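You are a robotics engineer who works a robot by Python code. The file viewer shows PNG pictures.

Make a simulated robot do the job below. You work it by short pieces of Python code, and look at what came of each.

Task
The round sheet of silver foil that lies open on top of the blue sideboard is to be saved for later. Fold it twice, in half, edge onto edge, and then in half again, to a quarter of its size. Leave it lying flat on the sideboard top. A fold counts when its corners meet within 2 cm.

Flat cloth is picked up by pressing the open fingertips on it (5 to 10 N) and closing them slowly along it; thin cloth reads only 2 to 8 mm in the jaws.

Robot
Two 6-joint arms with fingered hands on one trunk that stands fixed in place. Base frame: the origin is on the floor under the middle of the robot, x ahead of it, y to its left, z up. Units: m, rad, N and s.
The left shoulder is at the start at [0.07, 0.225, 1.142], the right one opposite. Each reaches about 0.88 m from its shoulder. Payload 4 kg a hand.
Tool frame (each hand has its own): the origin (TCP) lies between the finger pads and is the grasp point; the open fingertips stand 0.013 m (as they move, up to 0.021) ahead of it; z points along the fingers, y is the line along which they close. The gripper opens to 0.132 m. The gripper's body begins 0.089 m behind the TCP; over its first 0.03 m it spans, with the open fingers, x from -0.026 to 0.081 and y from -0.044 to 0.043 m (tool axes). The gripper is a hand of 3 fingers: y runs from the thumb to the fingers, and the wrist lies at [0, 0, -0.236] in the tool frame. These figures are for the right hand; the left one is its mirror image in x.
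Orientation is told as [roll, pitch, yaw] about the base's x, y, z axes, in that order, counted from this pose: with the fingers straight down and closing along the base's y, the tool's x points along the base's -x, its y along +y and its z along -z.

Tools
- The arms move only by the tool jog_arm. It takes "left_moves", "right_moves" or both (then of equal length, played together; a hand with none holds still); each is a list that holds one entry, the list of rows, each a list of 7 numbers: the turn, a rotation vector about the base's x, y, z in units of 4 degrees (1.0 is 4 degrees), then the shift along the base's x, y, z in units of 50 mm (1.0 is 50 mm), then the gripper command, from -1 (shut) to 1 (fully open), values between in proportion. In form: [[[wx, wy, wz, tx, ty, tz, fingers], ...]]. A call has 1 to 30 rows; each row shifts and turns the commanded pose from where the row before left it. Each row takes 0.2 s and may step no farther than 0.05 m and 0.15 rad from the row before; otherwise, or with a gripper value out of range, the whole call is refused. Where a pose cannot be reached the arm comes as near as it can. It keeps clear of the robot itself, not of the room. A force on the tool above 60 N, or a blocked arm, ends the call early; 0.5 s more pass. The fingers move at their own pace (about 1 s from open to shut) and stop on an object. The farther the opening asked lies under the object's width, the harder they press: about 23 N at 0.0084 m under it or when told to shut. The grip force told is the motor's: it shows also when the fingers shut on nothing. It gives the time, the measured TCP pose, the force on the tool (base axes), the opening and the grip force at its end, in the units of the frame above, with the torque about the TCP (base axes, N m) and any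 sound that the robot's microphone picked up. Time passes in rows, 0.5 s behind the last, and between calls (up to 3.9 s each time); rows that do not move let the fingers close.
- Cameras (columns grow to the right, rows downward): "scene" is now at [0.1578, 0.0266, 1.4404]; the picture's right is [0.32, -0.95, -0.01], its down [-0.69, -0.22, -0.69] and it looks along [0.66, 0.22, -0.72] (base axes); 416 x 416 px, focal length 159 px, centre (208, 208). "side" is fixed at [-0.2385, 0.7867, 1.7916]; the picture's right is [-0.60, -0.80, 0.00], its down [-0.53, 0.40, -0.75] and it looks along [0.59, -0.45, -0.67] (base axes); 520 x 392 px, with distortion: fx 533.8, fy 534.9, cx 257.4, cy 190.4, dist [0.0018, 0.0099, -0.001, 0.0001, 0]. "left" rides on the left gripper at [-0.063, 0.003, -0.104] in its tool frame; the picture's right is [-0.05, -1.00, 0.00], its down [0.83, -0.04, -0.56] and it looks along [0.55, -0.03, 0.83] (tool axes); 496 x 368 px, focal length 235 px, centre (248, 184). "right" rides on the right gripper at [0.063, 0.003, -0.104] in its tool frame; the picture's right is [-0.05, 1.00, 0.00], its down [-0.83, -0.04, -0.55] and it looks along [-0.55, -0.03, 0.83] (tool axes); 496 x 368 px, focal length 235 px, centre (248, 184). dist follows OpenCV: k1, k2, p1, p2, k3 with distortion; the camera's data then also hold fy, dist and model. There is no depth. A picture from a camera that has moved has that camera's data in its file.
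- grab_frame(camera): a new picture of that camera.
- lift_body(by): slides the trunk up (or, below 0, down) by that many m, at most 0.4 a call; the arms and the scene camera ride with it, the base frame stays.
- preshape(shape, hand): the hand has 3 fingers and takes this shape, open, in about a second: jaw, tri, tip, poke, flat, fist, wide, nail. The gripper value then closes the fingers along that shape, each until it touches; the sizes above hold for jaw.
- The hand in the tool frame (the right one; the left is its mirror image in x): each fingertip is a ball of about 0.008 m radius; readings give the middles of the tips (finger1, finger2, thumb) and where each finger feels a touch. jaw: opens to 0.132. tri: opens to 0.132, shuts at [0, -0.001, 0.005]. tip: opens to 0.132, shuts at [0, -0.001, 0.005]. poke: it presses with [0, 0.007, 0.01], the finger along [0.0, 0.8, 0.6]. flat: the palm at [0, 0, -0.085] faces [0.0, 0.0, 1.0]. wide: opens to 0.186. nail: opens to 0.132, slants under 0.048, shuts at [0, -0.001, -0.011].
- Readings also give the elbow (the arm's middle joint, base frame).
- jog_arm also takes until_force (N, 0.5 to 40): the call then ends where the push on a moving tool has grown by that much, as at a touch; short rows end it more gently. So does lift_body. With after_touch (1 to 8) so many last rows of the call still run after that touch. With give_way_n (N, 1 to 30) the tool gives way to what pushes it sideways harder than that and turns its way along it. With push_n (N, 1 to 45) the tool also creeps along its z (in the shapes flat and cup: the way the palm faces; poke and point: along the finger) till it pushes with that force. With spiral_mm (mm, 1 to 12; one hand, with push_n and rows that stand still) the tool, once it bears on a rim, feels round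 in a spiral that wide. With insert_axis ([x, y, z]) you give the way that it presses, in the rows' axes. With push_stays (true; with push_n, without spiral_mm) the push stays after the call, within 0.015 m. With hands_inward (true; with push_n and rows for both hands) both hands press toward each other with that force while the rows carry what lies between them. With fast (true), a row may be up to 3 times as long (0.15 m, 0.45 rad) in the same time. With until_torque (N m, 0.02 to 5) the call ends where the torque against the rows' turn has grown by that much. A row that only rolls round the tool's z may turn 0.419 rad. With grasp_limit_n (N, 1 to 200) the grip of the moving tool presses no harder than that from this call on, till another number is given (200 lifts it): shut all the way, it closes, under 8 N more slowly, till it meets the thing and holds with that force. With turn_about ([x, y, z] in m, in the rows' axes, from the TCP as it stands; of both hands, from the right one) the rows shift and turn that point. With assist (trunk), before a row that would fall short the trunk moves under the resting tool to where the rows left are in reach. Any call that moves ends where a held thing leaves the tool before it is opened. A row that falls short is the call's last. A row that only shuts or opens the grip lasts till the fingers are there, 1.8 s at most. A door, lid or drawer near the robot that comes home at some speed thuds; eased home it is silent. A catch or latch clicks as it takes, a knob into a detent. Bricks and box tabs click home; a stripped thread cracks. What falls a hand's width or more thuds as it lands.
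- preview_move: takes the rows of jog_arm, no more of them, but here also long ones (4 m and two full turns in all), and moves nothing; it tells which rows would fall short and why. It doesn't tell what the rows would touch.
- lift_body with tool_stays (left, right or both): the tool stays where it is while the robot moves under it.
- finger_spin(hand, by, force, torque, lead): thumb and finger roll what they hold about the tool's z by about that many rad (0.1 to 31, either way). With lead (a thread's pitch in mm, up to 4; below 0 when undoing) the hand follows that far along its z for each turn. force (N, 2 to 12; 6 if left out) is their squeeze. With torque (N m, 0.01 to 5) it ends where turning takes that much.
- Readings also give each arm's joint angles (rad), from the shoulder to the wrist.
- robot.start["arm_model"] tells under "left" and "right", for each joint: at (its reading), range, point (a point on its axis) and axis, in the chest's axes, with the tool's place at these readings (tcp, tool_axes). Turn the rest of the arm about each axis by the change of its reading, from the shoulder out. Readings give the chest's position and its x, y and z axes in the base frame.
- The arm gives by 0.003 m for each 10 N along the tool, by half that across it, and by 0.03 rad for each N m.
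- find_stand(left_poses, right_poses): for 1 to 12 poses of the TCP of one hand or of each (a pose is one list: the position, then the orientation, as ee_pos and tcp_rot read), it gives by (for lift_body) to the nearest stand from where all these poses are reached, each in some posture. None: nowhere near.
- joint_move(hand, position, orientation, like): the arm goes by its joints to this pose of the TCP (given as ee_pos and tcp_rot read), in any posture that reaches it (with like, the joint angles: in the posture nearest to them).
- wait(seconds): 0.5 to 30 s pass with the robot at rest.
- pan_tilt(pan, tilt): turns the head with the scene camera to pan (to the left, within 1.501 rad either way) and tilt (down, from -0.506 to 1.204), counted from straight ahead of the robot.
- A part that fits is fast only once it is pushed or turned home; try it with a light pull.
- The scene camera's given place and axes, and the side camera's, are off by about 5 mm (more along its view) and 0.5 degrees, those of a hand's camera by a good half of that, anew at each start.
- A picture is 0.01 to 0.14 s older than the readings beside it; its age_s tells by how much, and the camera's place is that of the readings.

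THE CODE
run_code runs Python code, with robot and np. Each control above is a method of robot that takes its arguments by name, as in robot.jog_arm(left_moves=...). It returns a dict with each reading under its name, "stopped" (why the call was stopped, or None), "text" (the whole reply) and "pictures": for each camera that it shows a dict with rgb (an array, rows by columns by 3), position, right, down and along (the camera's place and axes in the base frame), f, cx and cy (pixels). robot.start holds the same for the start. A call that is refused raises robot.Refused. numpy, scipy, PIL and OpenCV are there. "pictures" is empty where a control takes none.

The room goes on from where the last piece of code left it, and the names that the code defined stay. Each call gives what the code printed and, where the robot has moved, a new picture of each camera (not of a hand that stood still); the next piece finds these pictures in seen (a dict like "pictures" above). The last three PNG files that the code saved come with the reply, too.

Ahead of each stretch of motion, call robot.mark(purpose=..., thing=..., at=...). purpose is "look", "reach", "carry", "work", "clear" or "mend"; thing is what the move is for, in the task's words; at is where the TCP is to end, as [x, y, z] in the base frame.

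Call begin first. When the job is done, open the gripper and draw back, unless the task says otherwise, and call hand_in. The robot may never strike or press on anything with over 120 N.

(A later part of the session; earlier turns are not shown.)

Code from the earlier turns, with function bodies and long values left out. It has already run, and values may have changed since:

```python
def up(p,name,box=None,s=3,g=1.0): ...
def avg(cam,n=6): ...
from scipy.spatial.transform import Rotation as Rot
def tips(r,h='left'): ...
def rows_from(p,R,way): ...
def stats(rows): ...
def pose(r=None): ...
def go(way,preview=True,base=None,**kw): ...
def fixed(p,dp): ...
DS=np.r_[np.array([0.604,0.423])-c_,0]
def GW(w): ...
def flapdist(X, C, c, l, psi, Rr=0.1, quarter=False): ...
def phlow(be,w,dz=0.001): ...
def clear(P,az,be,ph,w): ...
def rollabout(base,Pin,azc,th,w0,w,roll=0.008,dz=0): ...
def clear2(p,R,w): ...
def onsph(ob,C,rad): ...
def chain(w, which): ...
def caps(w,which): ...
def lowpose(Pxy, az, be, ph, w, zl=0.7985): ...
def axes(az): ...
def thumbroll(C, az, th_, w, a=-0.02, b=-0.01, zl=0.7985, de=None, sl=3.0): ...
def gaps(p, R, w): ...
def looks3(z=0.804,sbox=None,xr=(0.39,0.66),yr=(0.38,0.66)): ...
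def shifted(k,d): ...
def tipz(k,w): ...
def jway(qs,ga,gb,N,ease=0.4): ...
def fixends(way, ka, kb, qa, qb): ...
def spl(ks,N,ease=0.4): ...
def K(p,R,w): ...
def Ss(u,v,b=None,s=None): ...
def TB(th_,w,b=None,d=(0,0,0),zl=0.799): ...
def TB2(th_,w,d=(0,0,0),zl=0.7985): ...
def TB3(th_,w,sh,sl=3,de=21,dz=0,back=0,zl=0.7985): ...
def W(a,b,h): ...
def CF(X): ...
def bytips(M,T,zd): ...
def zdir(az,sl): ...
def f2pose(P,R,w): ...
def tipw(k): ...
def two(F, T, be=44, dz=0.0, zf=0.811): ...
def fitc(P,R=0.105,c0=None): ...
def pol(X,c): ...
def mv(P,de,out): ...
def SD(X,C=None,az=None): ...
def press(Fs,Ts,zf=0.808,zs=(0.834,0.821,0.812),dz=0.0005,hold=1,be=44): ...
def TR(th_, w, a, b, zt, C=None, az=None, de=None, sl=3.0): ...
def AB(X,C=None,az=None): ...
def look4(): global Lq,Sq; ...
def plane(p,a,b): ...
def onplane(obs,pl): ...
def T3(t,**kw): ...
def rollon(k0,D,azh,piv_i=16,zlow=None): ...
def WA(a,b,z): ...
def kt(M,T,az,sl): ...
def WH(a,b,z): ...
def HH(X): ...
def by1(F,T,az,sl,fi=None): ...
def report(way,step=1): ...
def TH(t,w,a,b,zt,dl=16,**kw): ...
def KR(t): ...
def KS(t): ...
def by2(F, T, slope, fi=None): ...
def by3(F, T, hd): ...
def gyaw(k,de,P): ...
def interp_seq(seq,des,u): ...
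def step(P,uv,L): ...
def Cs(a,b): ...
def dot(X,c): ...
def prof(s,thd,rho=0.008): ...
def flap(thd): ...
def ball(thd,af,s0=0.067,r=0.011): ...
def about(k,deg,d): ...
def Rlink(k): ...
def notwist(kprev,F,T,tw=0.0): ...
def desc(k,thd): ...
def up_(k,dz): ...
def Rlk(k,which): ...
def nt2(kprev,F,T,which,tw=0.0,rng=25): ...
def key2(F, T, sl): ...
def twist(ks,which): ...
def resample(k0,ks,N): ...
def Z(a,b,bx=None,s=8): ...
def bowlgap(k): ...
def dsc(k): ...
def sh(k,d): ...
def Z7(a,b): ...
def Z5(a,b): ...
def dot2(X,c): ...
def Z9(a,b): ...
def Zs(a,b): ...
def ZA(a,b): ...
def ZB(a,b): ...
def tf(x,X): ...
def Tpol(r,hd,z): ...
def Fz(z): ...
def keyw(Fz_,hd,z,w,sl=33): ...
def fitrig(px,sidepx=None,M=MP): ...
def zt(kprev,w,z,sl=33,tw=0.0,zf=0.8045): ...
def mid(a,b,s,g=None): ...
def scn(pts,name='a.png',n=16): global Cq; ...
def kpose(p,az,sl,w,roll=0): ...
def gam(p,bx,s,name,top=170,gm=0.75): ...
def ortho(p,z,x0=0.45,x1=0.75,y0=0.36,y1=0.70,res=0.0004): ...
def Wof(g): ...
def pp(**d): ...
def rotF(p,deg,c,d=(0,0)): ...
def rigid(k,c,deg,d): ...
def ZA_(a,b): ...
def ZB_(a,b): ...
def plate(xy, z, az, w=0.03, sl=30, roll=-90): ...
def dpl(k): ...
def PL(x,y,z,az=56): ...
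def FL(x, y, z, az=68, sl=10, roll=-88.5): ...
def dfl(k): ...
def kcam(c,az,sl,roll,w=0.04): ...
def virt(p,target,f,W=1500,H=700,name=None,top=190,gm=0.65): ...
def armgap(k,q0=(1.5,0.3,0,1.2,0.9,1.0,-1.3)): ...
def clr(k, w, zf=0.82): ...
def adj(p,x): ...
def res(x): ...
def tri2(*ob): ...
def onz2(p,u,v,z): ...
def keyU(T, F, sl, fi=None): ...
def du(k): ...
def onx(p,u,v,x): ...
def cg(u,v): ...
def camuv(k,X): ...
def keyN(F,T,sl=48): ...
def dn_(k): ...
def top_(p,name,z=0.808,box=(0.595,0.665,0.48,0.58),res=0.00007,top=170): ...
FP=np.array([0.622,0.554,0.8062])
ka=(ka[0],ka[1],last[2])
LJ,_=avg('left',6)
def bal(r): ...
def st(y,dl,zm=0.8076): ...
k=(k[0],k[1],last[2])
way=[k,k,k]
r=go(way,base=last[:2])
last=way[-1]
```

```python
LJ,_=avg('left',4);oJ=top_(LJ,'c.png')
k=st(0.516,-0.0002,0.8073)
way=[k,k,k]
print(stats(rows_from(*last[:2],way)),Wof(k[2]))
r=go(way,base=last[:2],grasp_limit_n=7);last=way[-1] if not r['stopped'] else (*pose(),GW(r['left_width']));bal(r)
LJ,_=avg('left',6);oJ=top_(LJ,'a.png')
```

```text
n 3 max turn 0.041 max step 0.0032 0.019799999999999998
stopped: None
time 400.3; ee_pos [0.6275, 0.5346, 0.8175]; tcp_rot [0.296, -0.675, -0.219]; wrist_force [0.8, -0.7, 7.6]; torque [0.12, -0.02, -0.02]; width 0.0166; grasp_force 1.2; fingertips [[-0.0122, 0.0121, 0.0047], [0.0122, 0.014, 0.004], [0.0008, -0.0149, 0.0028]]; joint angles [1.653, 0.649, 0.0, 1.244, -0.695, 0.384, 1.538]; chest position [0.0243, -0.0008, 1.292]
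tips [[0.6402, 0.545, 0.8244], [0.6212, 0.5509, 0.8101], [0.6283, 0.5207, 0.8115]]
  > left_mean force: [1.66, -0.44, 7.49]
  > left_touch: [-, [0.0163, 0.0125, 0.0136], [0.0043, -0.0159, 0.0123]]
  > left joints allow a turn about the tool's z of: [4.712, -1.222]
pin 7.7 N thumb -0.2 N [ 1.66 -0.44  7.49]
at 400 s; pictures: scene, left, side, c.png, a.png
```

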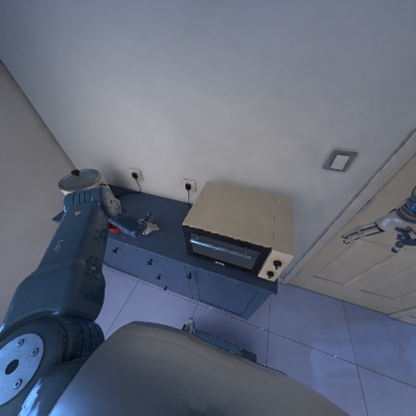

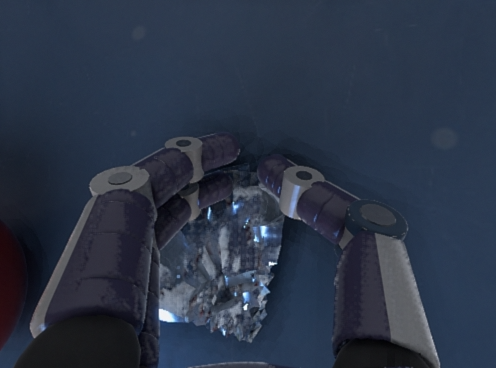

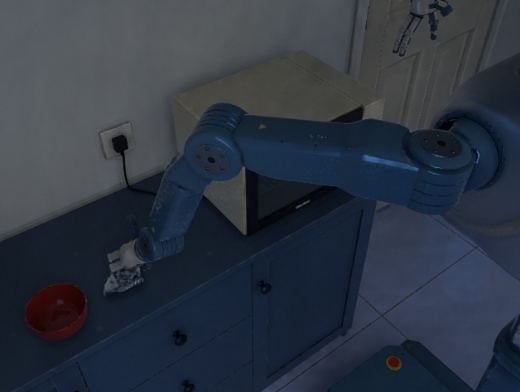

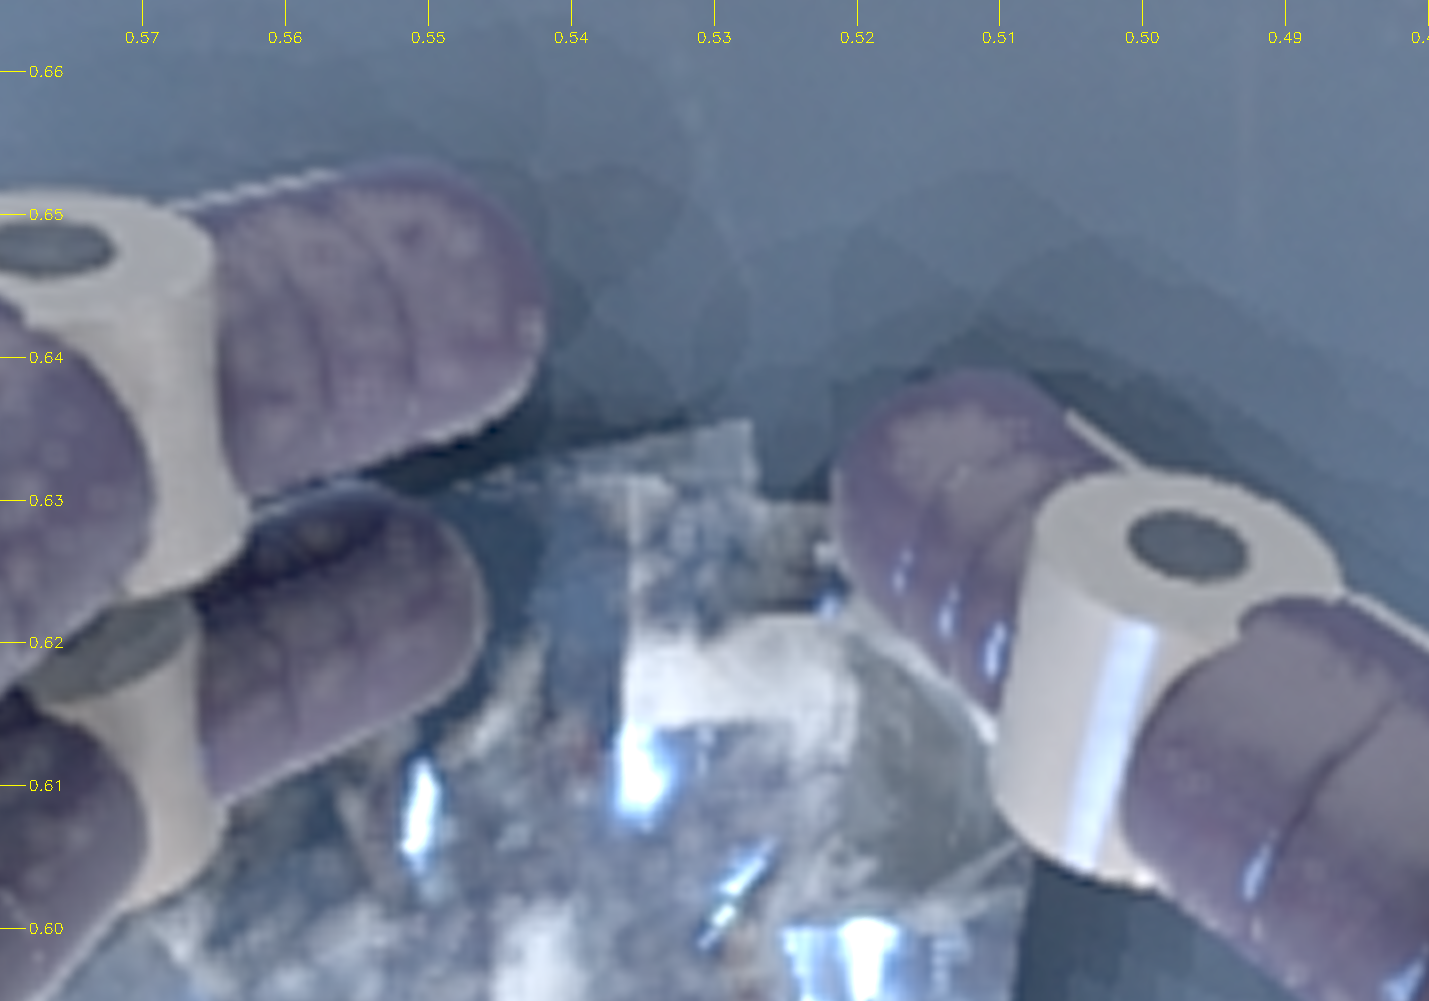

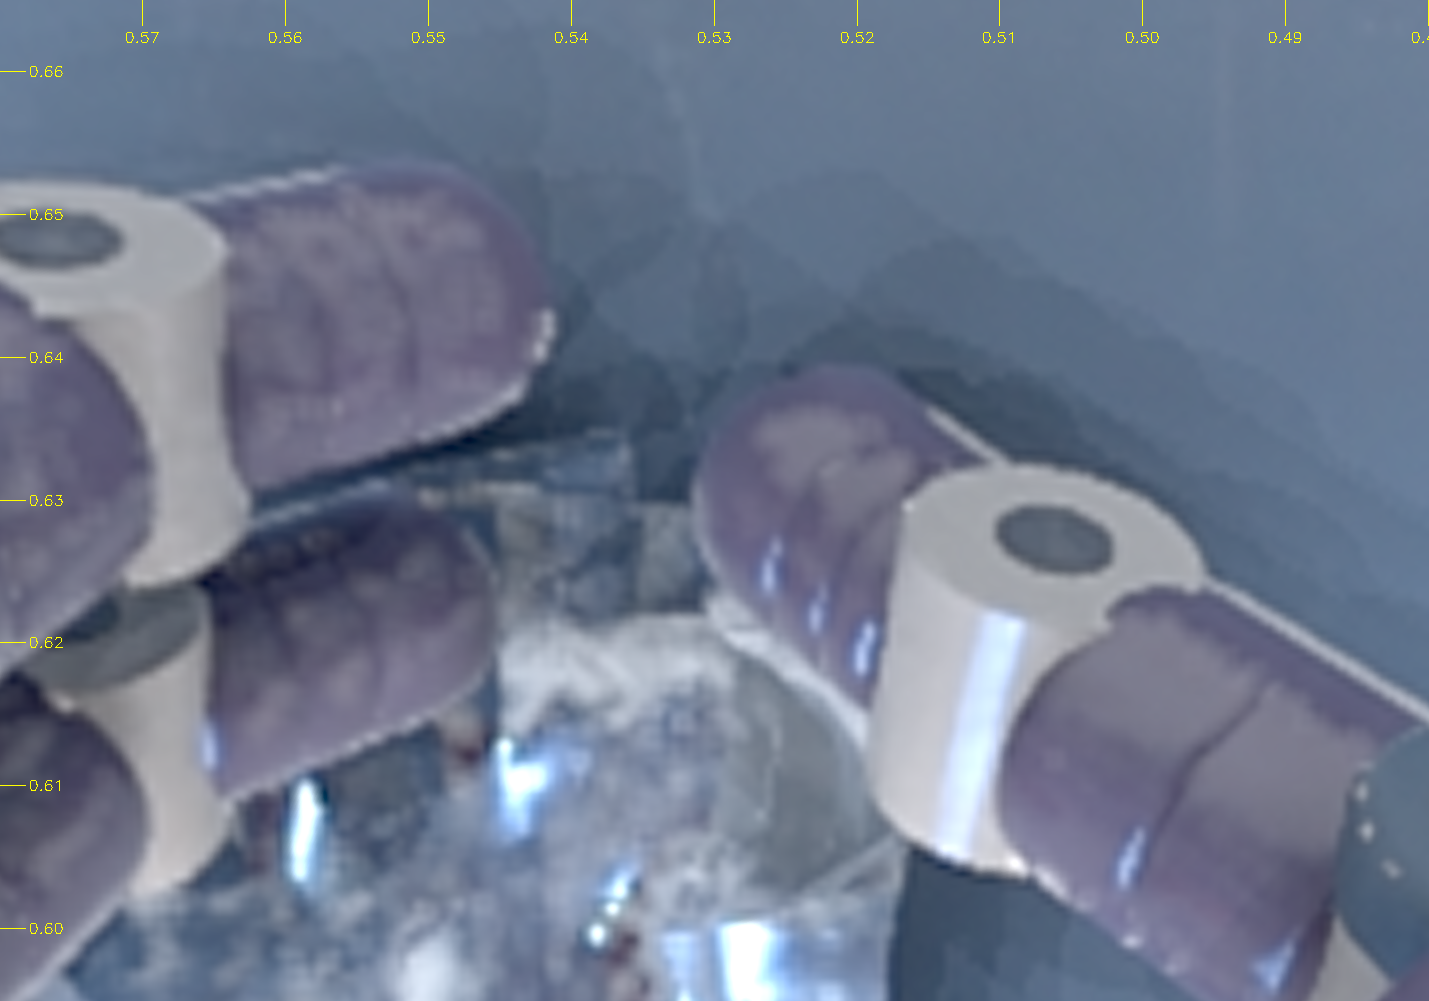

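```python
def st2(dl,zm,F=(0.615,0.564),T=(0.6292,0.519)): return keyN((*F,zm-dl/2),(*T,zm+dl/2))
ka=st2(-0.003,0.8098,F=(0.621,0.556),T=(0.6293,0.5175));kb=st2(-0.003,0.8098,F=(0.618,0.560),T=(0.6293,0.5185));kc=st2(-0.003,0.8098)
kd=st2(-0.001,0.8035);dn_(kd)
way=[(ka[0],ka[1],last[2]),kb,kc,kc,mid(kc,kd,0.4,g=kc[2]),mid(kc,kd,0.75,g=kc[2]),(kd[0],kd[1],kc[2]),(kd[0],kd[1],kc[2]),(kd[0],kd[1],kc[2])]
print(stats(rows_from(*last[:2],way)),[round(Wof(k[2]),4) for k in way])
r=go(way,base=last[:2]);last=way[-1] if not r['stopped'] else (*pose(),GW(r['left_width']));bal(r)
LJ,_=avg('left',6);oJ=top_(LJ,'a.png',box=(0.595,0.665,0.49,0.59))
```

```text
w 0.0286 az 20.7 tips [[0.6335, 0.5631, 0.8193], [0.615, 0.564, 0.804], [0.6292, 0.519, 0.803]] (array([ 1.65,  0.62,  0.  ,  1.27, -0.4 ,  0.39,  1.41]), np.float64(0.0)) ([0.012, -0.004, 0.033, 0.051, 0.102, 0.088], 0.179) cam [0.607 0.517 0.929]
n 9 max turn 0.076 max step 0.0032 [0.0198, 0.0244, 0.0287, 0.0287, 0.0287, 0.0287, 0.0287, 0.0287, 0.0287]
stopped: None
time 402.7; ee_pos [0.6234, 0.5413, 0.8171]; tcp_rot [0.249, -0.694, -0.039]; wrist_force [-1.6, 3.0, 16.8]; torque [-0.26, -0.1, -0.02]; width 0.0284; grasp_force 0.0; fingertips [[-0.0113, 0.0226, 0.0057], [0.0122, 0.0221, 0.0055], [0.0003, -0.0203, 0.0024]]; joint angles [1.658, 0.632, 0.0, 1.262, -0.45, 0.375, 1.463]; chest position [0.0214, -0.0026, 1.2901]
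tips [[0.633, 0.5643, 0.8244], [0.6148, 0.5644, 0.8094], [0.6271, 0.5221, 0.8113]]
  > left_mean force: [-0.38, 1.49, 15.61]
  > left_touch: [-, -, [0.005, -0.0225, 0.0144]]
  > left joints allow a turn about the tool's z of: [4.538, -1.396]
pin 1.3 N thumb 14.3 N [-0.38  1.49 15.61]
at 403 s; pictures: scene, left, side, a.png
```

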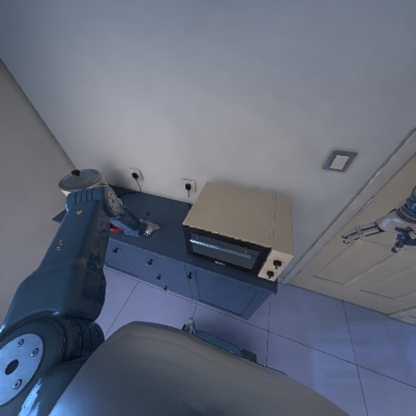

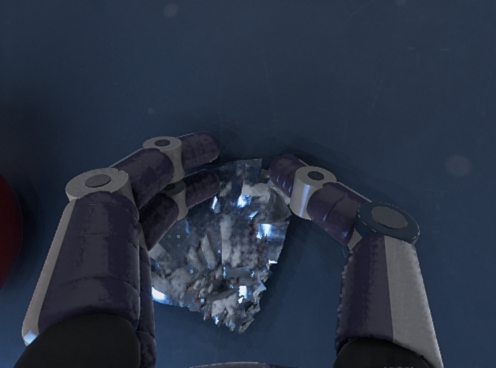

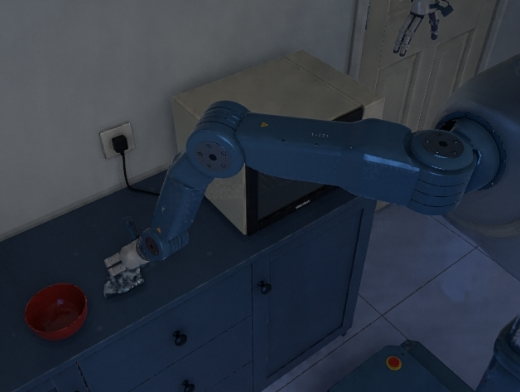

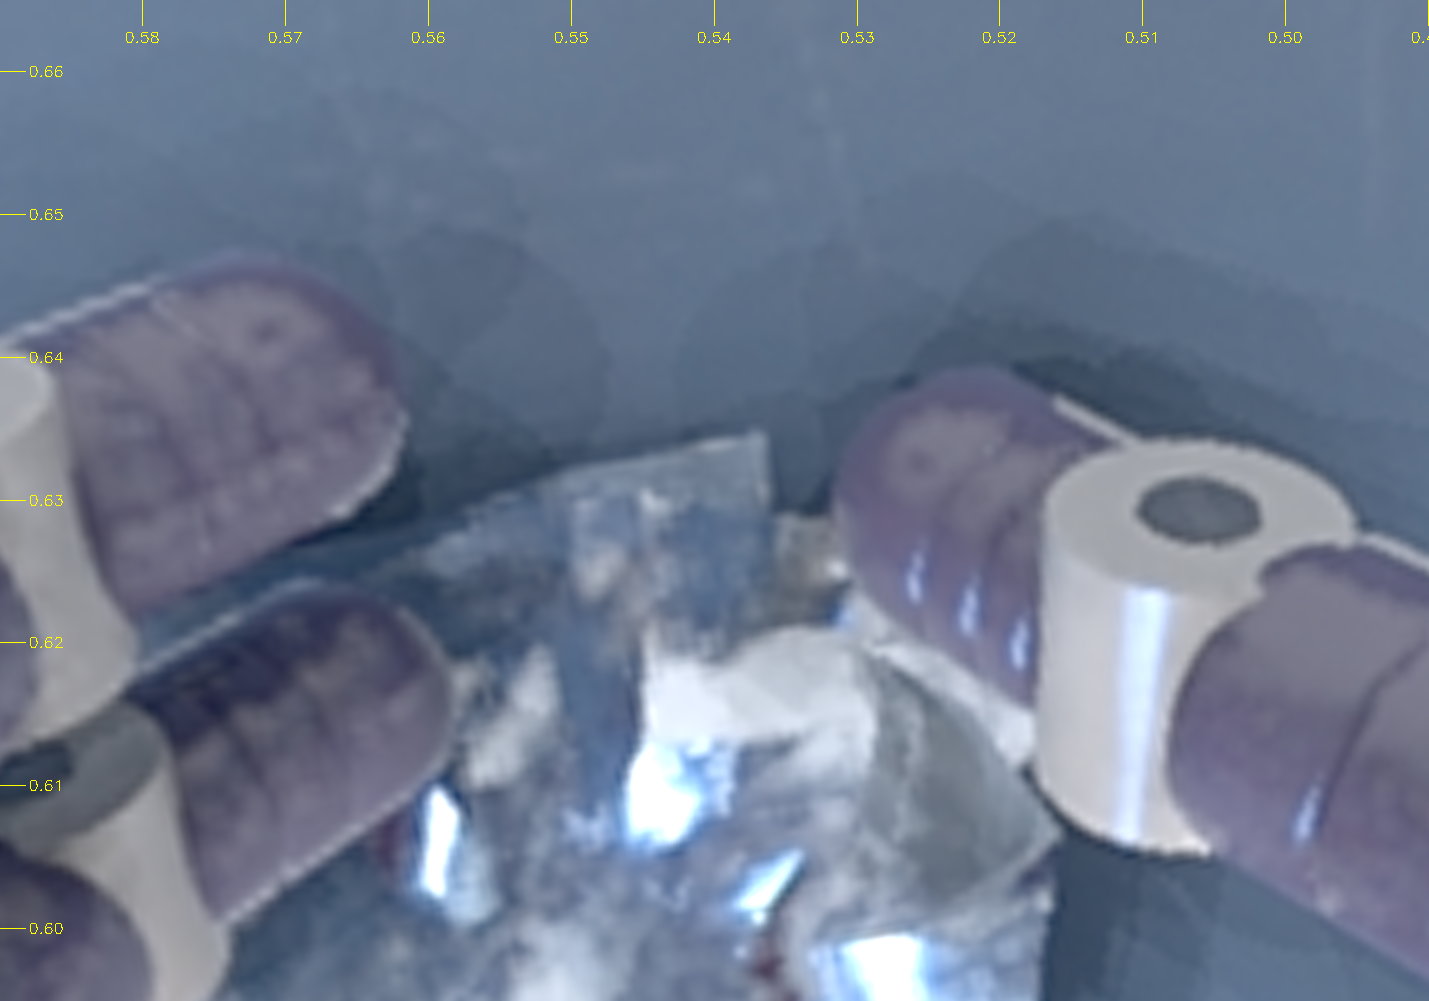

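```python
def tilt(k,dl,dz=0):
    tp=tipw(k);F,T=tp[1],tp[2];c=(F+T)/2;d=T-F;d[2]=0;L=np.linalg.norm(d);ax=np.cross(d/L,[0,0,1])
    Rr=Rot.from_rotvec(ax*dl/L).as_matrix();return (c+Rr@(k[0]-c)+[0,0,dz],Rr@k[1],k[2])
k=tilt(last,0.0009);print((tipw(k)-tipw(last)).round(4))
way=[k,k,k]
r=go(way,base=last[:2]);last=way[-1];bal(r)
```

```text
[[-0.0001  0.0003 -0.0003]
 [-0.      0.     -0.0005]
 [ 0.     -0.      0.0005]]
stopped: None
time 403.4; ee_pos [0.623, 0.5428, 0.8177]; tcp_rot [0.234, -0.705, -0.022]; wrist_force [-1.8, 5.2, 16.3]; torque [-0.24, -0.12, -0.01]; width 0.0282; grasp_force 0.0; fingertips [[-0.0113, 0.0226, 0.0057], [0.0122, 0.0221, 0.0055], [-0.0003, -0.0224, 0.004]]; joint angles [1.656, 0.639, 0.0, 1.262, -0.487, 0.384, 1.503]; chest position [0.0214, -0.0022, 1.2901]
tips [[0.6323, 0.5659, 0.8248], [0.6144, 0.5658, 0.8096], [0.6287, 0.5218, 0.811]]
  > left_mean force: [-1.01, 4.27, 16.57]
  > left_touch: [-, -, [0.0047, -0.0238, 0.0139]]
  > left joints allow a turn about the tool's z of: [4.538, -1.396]
pin 1.7 N thumb 14.9 N [-1.01  4.27 16.57]
at 403 s; pictures: scene, side
```

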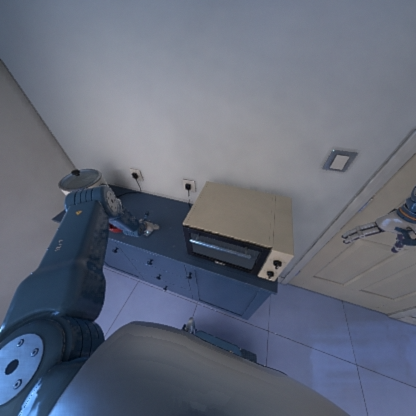

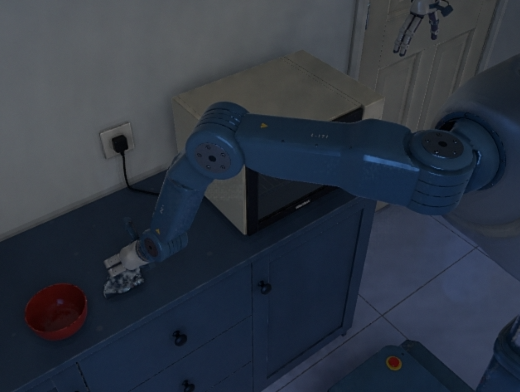

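```python
k=tilt(last,0.0011)
way=[k,k,k]
r=go(way,base=last[:2]);last=way[-1];bal(r)
```

```text
stopped: None
time 404.3; ee_pos [0.6233, 0.5433, 0.8176]; tcp_rot [0.199, -0.708, -0.009]; wrist_force [-1.9, 4.2, 16.5]; torque [-0.18, -0.09, 0.05]; width 0.0299; grasp_force 0.0; fingertips [[-0.0113, 0.0226, 0.0057], [0.0122, 0.0221, 0.0055], [-0.0001, -0.0244, 0.0035]]; joint angles [1.655, 0.649, 0.0, 1.25, -0.585, 0.375, 1.599]; chest position [0.0216, -0.0021, 1.2901]
tips [[0.6328, 0.5665, 0.8241], [0.6149, 0.5661, 0.8089], [0.6285, 0.52, 0.8114]]
  > left_mean force: [-1.46, 5.31, 15.76]
  > left_touch: [-, [0.0162, 0.021, 0.0136], [0.0047, -0.0258, 0.0139]]
  > left joints allow a turn about the tool's z of: [4.712, -1.222]
pin 2.8 N thumb 12.9 N [-1.46  5.31 15.76]
at 404 s; pictures: scene, side
```

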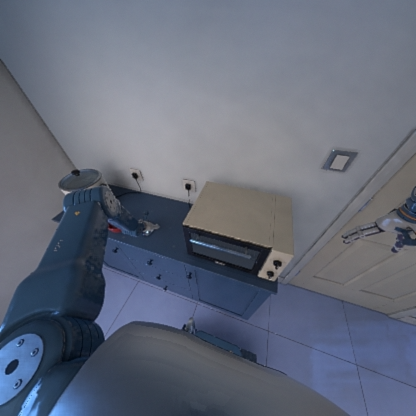

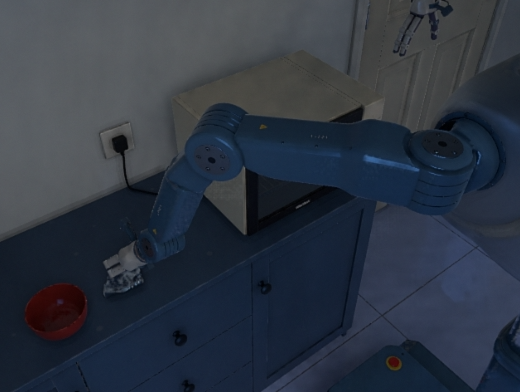

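```python
g=GW(0.0195)
way=[(last[0],last[1],GW(0.024)),(last[0],last[1],g),(last[0],last[1],g),(last[0],last[1],g)]
r=go(way,base=last[:2],grasp_limit_n=12);last=way[-1] if not r['stopped'] else (*pose(),GW(r['left_width']));bal(r)
LJ,_=avg('left',6);oJ=top_(LJ,'a.png',box=(0.595,0.665,0.49,0.59));up(LJ,'b.png',s=2.8,g=1.6)
```

```text
stopped: stopped in row 4 (left hand): the held thing left the tool; the commanded pose is now the measured one
time 405.8; ee_pos [0.6253, 0.5458, 0.8194]; tcp_rot [0.233, -0.698, -0.03]; wrist_force [-3.5, 0.2, 8.8]; torque [0.17, 0.12, 0.07]; width 0.0195; grasp_force 0.1; fingertips [[-0.0117, 0.0168, 0.0051], [0.0112, 0.0188, 0.0054], [0.0001, -0.0188, 0.0036]]; joint angles [1.66, 0.644, 0.0, 1.251, -0.515, 0.368, 1.52]; chest position [0.0242, -0.0011, 1.2908]
tips [[0.6355, 0.563, 0.8261], [0.6179, 0.5656, 0.8115], [0.6297, 0.5282, 0.8133]]
  > left_mean force: [-0.81, 4.34, 15.38]
  > left_touch: [-, [0.0163, 0.0172, 0.015], -]
  > left joints allow a turn about the tool's z of: [4.712, -1.222]
  > stopped in row 4 (left hand): the held thing left the tool; the commanded pose is now the measured one
pin 10.1 N thumb 5.3 N [-0.81  4.34 15.38]
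at 406 s; pictures: scene, left, side, a.png, b.png
```

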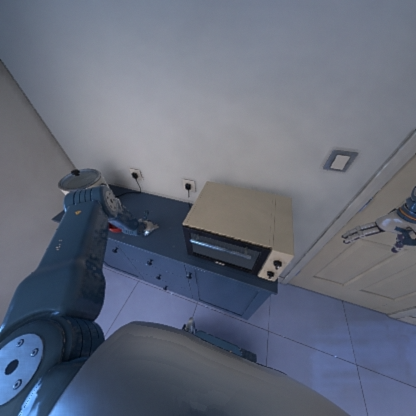

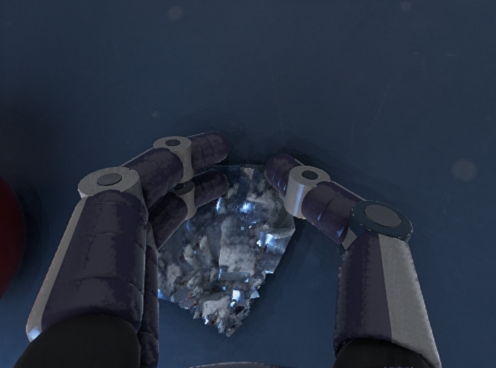

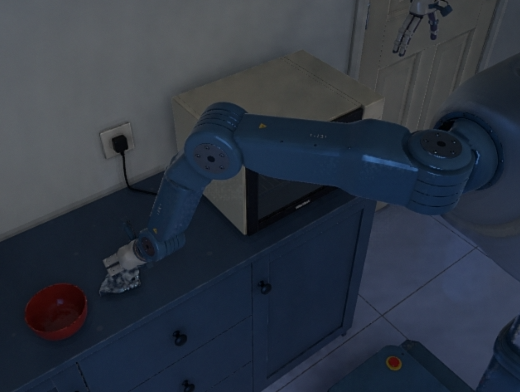

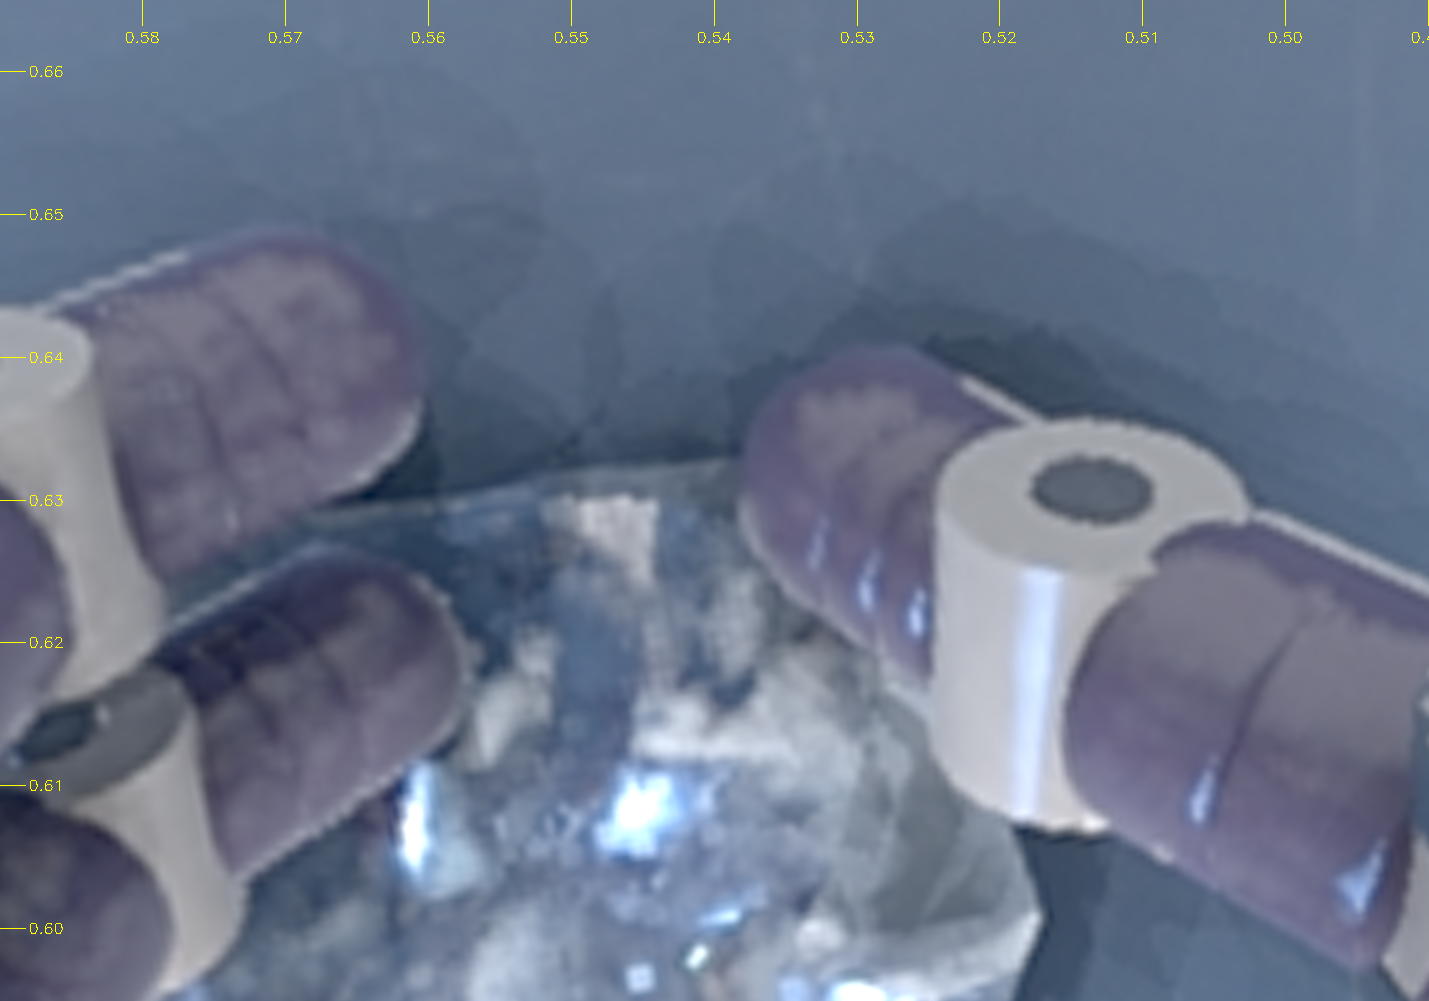

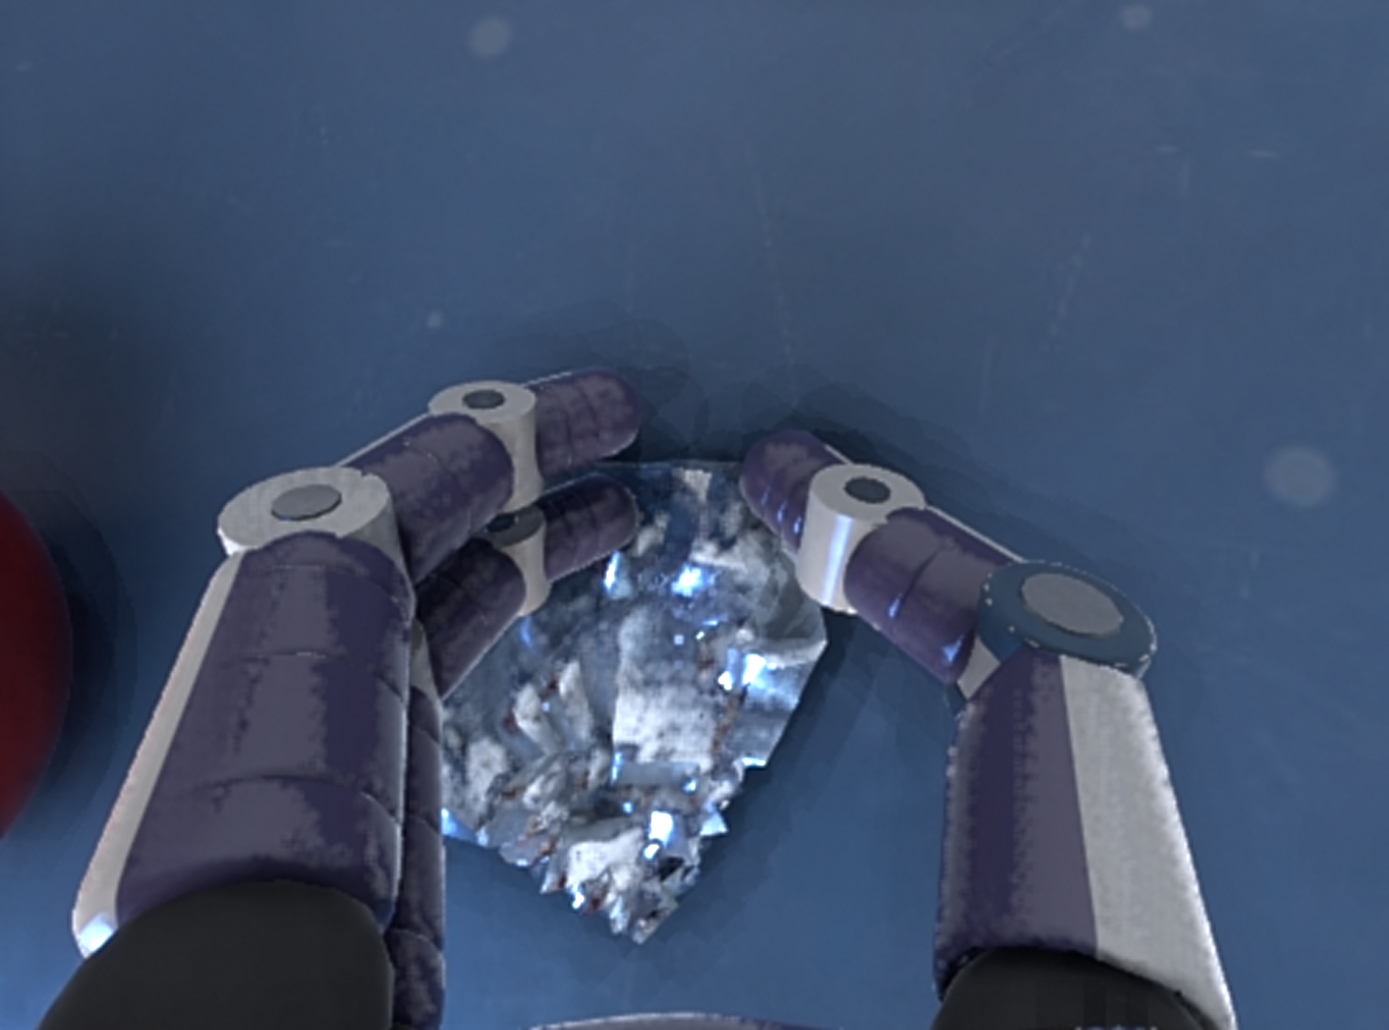

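```python
robot.mark(purpose="clear",thing="folded foil",at=(last[0]+[0,0,0.026]).tolist())
last=(*pose(),GW(0.0195))
way=[(last[0]+[0,-d*0.1,d],last[1],g) for d,g in ((0.003,last[2]),(0.006,last[2]),(0.009,GW(0.025)),(0.013,GW(0.032)),(0.018,GW(0.04)),(0.023,GW(0.048)),(0.027,GW(0.055)))]
r=go(way,base=last[:2]);last=way[-1] if not r['stopped'] else (*pose(),GW(r['left_width']))
LK,_=avg('left',10);oK=top_(LK,'a.png',box=(0.585,0.655,0.49,0.59));up(LK,'b.png',s=2.8,g=1.6);print(LK['position'])
Sq,_=avg('side',8);Sq=fixed(Sq,DS);gam(Sq,(95,245,160,305),16,'c.png',top=190,gm=0.6)
```

```text
stopped: None
time 407.6; ee_pos [0.6259, 0.5416, 0.8408]; tcp_rot [0.223, -0.698, -0.025]; wrist_force [0.7, -0.4, 0.1]; torque [0.01, 0.0, -0.01]; width 0.0547; grasp_force 0.0; fingertips [[-0.0121, 0.0351, 0.0046], [0.0128, 0.0356, 0.0054], [-0.0004, -0.0364, 0.0038]]; joint angles [1.758, 0.682, 0.0, 1.337, -0.468, 0.353, 1.414]; chest position [0.0243, 0.0014, 1.2918]
tips [[0.6339, 0.5767, 0.8511], [0.6153, 0.5778, 0.8346], [0.6329, 0.5068, 0.8321]]
  > left joints allow a turn about the tool's z of: [4.538, -1.396]
[0.6067 0.5216 0.9607]
at 408 s; pictures: scene, left, side, a.png, b.png, c.png
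```

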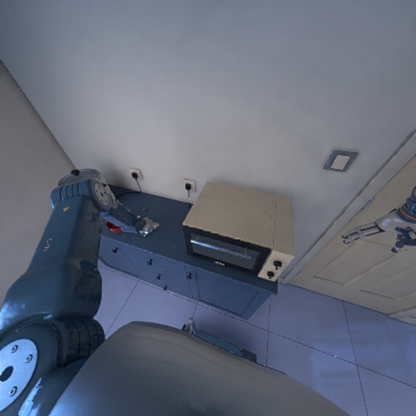

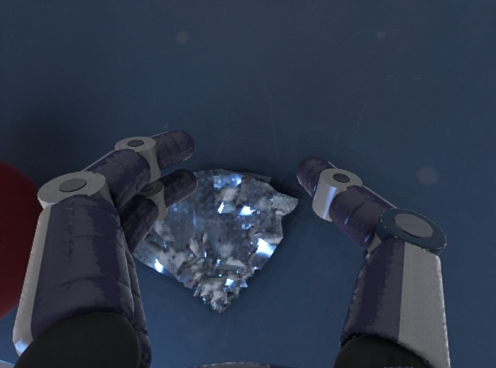

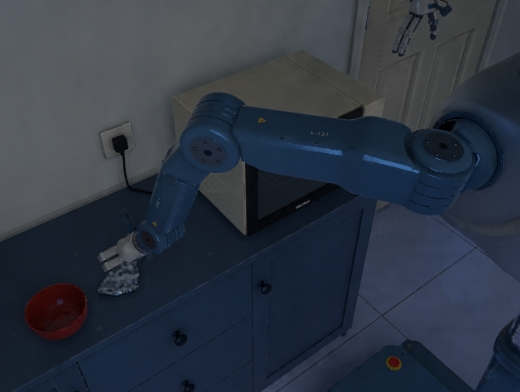

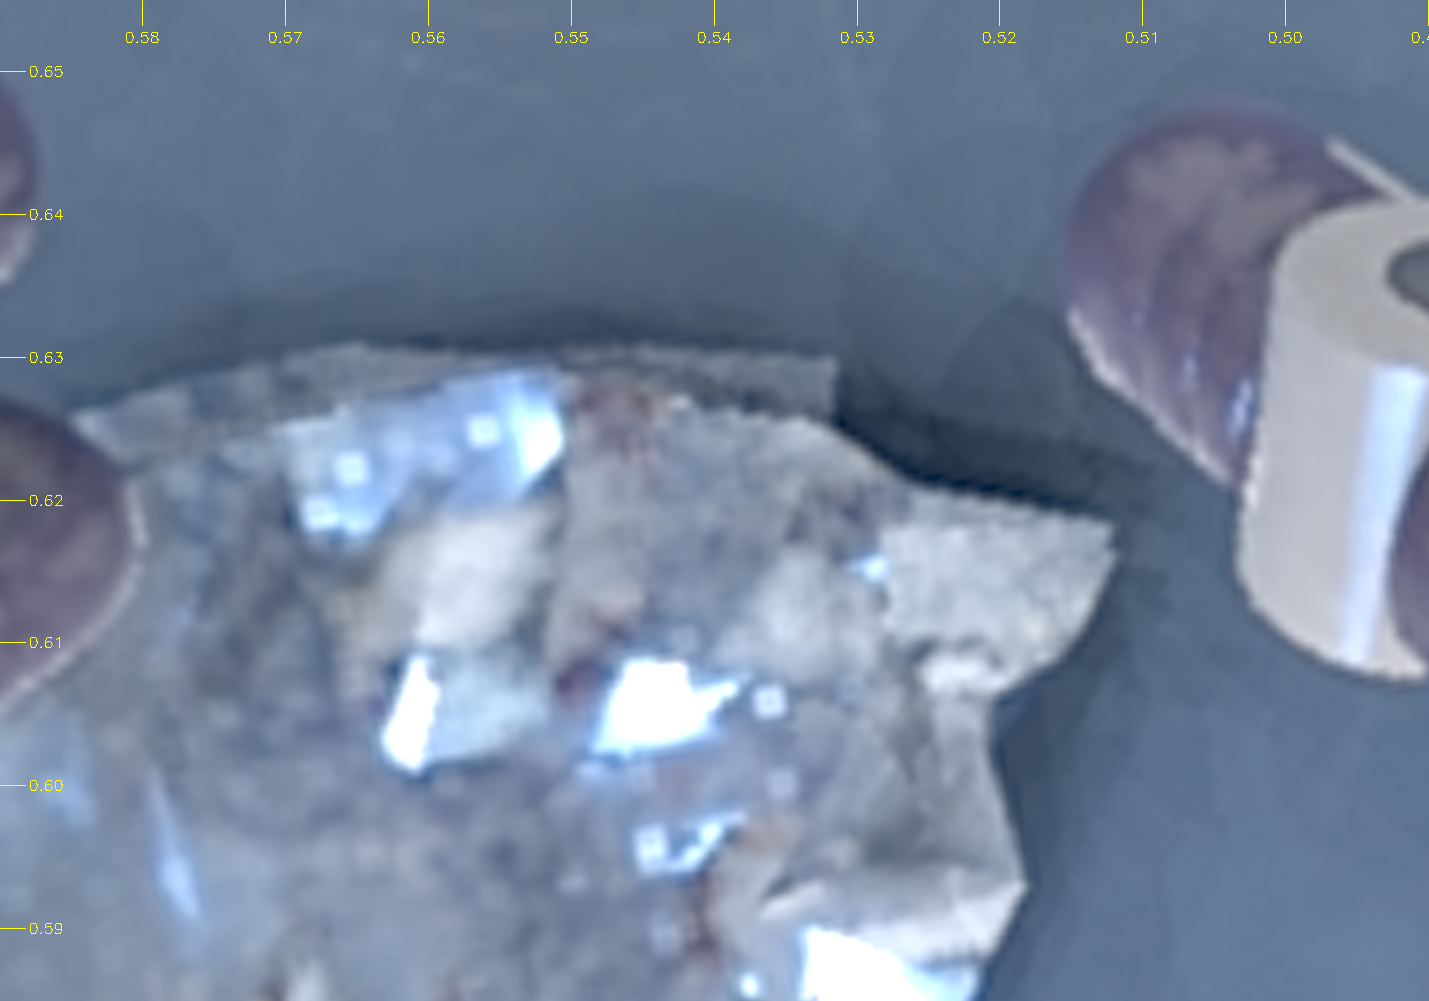

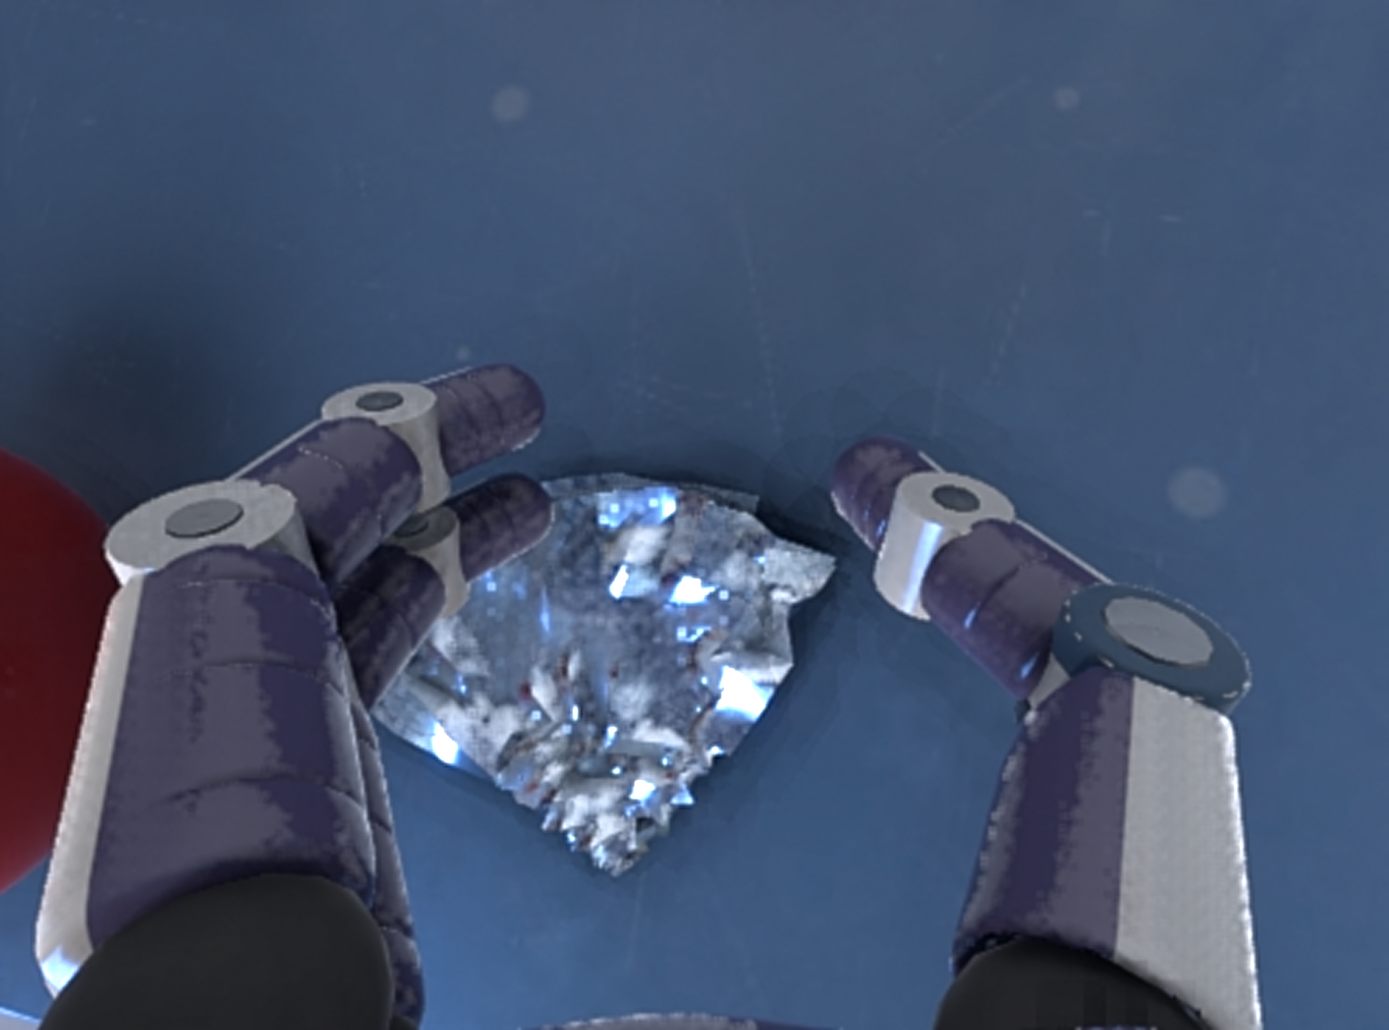

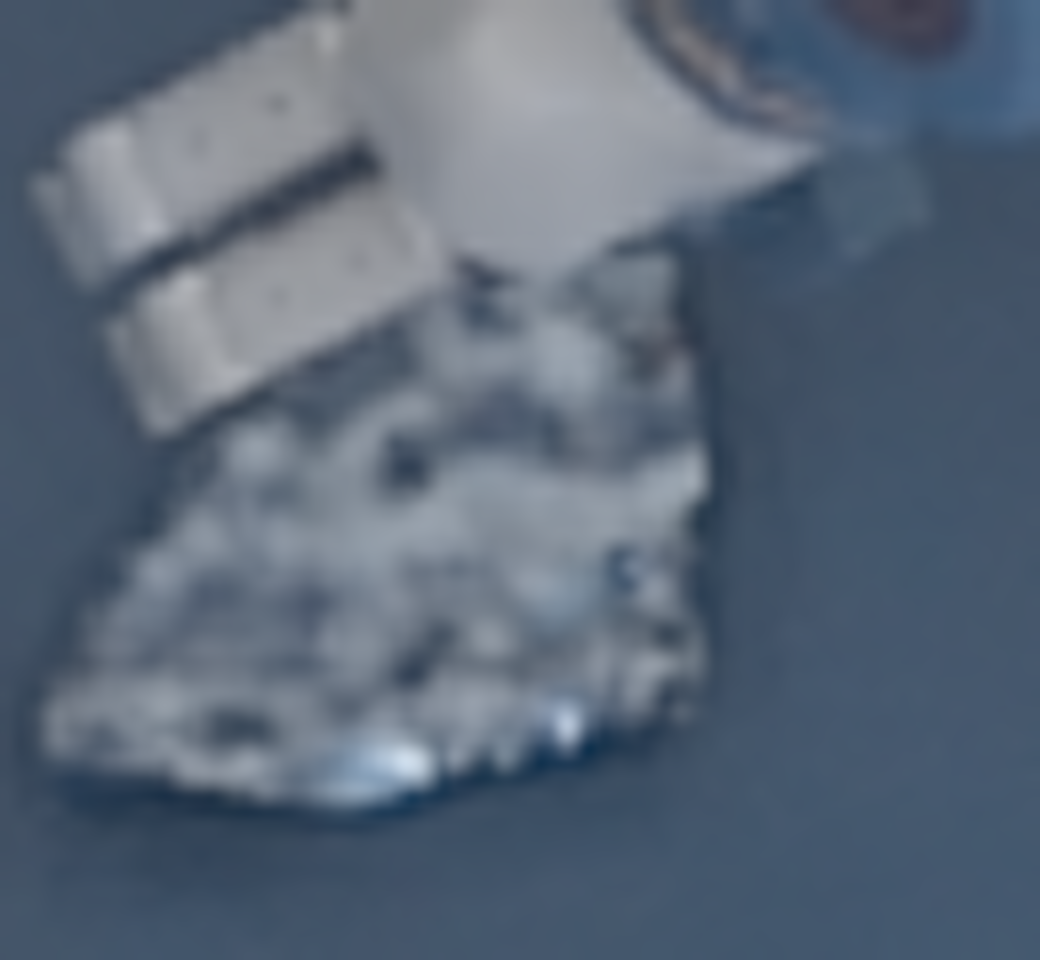

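```python
FP=np.array([0.602,0.578,0.8085])
k0=keyN(FP,(0.6175,0.472,0.820));dn_(k0);dn_(keyN(FP,(0.615,0.497,0.814)))
robot.mark(purpose="mend",thing="flap corner of the folded foil",at=k0[0].tolist())
way=[mid(last,up_(k0,0.017),s) for s in (0.15,0.45,0.8,1)]
way=[(k[0],k[1],g) for k,g in zip(way,(GW(0.066),GW(0.078),k0[2],k0[2]))]+[up_(k0,d) for d in (0.013,0.009,0.006,0.003,0.001,0,0,0)]
print(stats(rows_from(*last[:2],way)))
r=go(way,base=last[:2],grasp_limit_n=4);last=way[-1]
LM,_=avg('left',16);oM=top_(LM,'a.png',box=(0.585,0.655,0.48,0.58));up(LM,'b.png',s=2.8,g=1.6);print(LM['position'])
Sq,_=avg('side',8);Sq=fixed(Sq,DS);gam(Sq,(95,245,160,305),16,'c.png',top=190,gm=0.6)
```

```text
w 0.0901 az 2.3 tips [[0.6198, 0.5797, 0.8245], [0.602, 0.578, 0.8085], [0.6175, 0.472, 0.82]] (array([ 1.69,  0.73,  0.  ,  1.29, -1.05,  0.45,  2.02]), np.float64(0.0)) ([0.017, 0.001, 0.058, 0.069, 0.121, 0.098], 0.208) cam [0.588 0.531 0.941]
w 0.0643 az 5.9 tips [[0.6199, 0.5784, 0.8245], [0.602, 0.578, 0.8085], [0.615, 0.497, 0.814]] (array([ 1.68,  0.73,  0.  ,  1.28, -0.97,  0.44,  1.9 ]), np.float64(0.0)) ([0.017, 0.001, 0.051, 0.065, 0.117, 0.095], 0.219) cam [0.587 0.535 0.938]
n 12 max turn 0.074 max step 0.0082
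stopped: None
time 410.5; ee_pos [0.6105, 0.5251, 0.8225]; tcp_rot [-0.029, -0.733, 0.088]; wrist_force [-0.6, -1.2, 10.6]; torque [0.57, 0.1, 0.08]; width 0.0895; grasp_force 0.1; fingertips [[-0.0115, 0.053, 0.0048], [0.0122, 0.0534, 0.0052], [0.0002, -0.0533, 0.0034]]; joint angles [1.681, 0.728, 0.0, 1.276, -1.054, 0.447, 2.035]; chest position [0.0234, -0.001, 1.2916]
tips [[0.6186, 0.5789, 0.8255], [0.6013, 0.5777, 0.8093], [0.6163, 0.472, 0.821]]
  > left_mean force: [-0.94, -1.02, 9.56]
  > left_touch: [-, [0.0164, 0.0559, 0.0132], -]
  > left joints allow a turn about the tool's z of: [5.236, -0.698]
[0.587  0.529  0.9425]
at 410 s; pictures: scene, left, side, a.png, b.png, c.png
```

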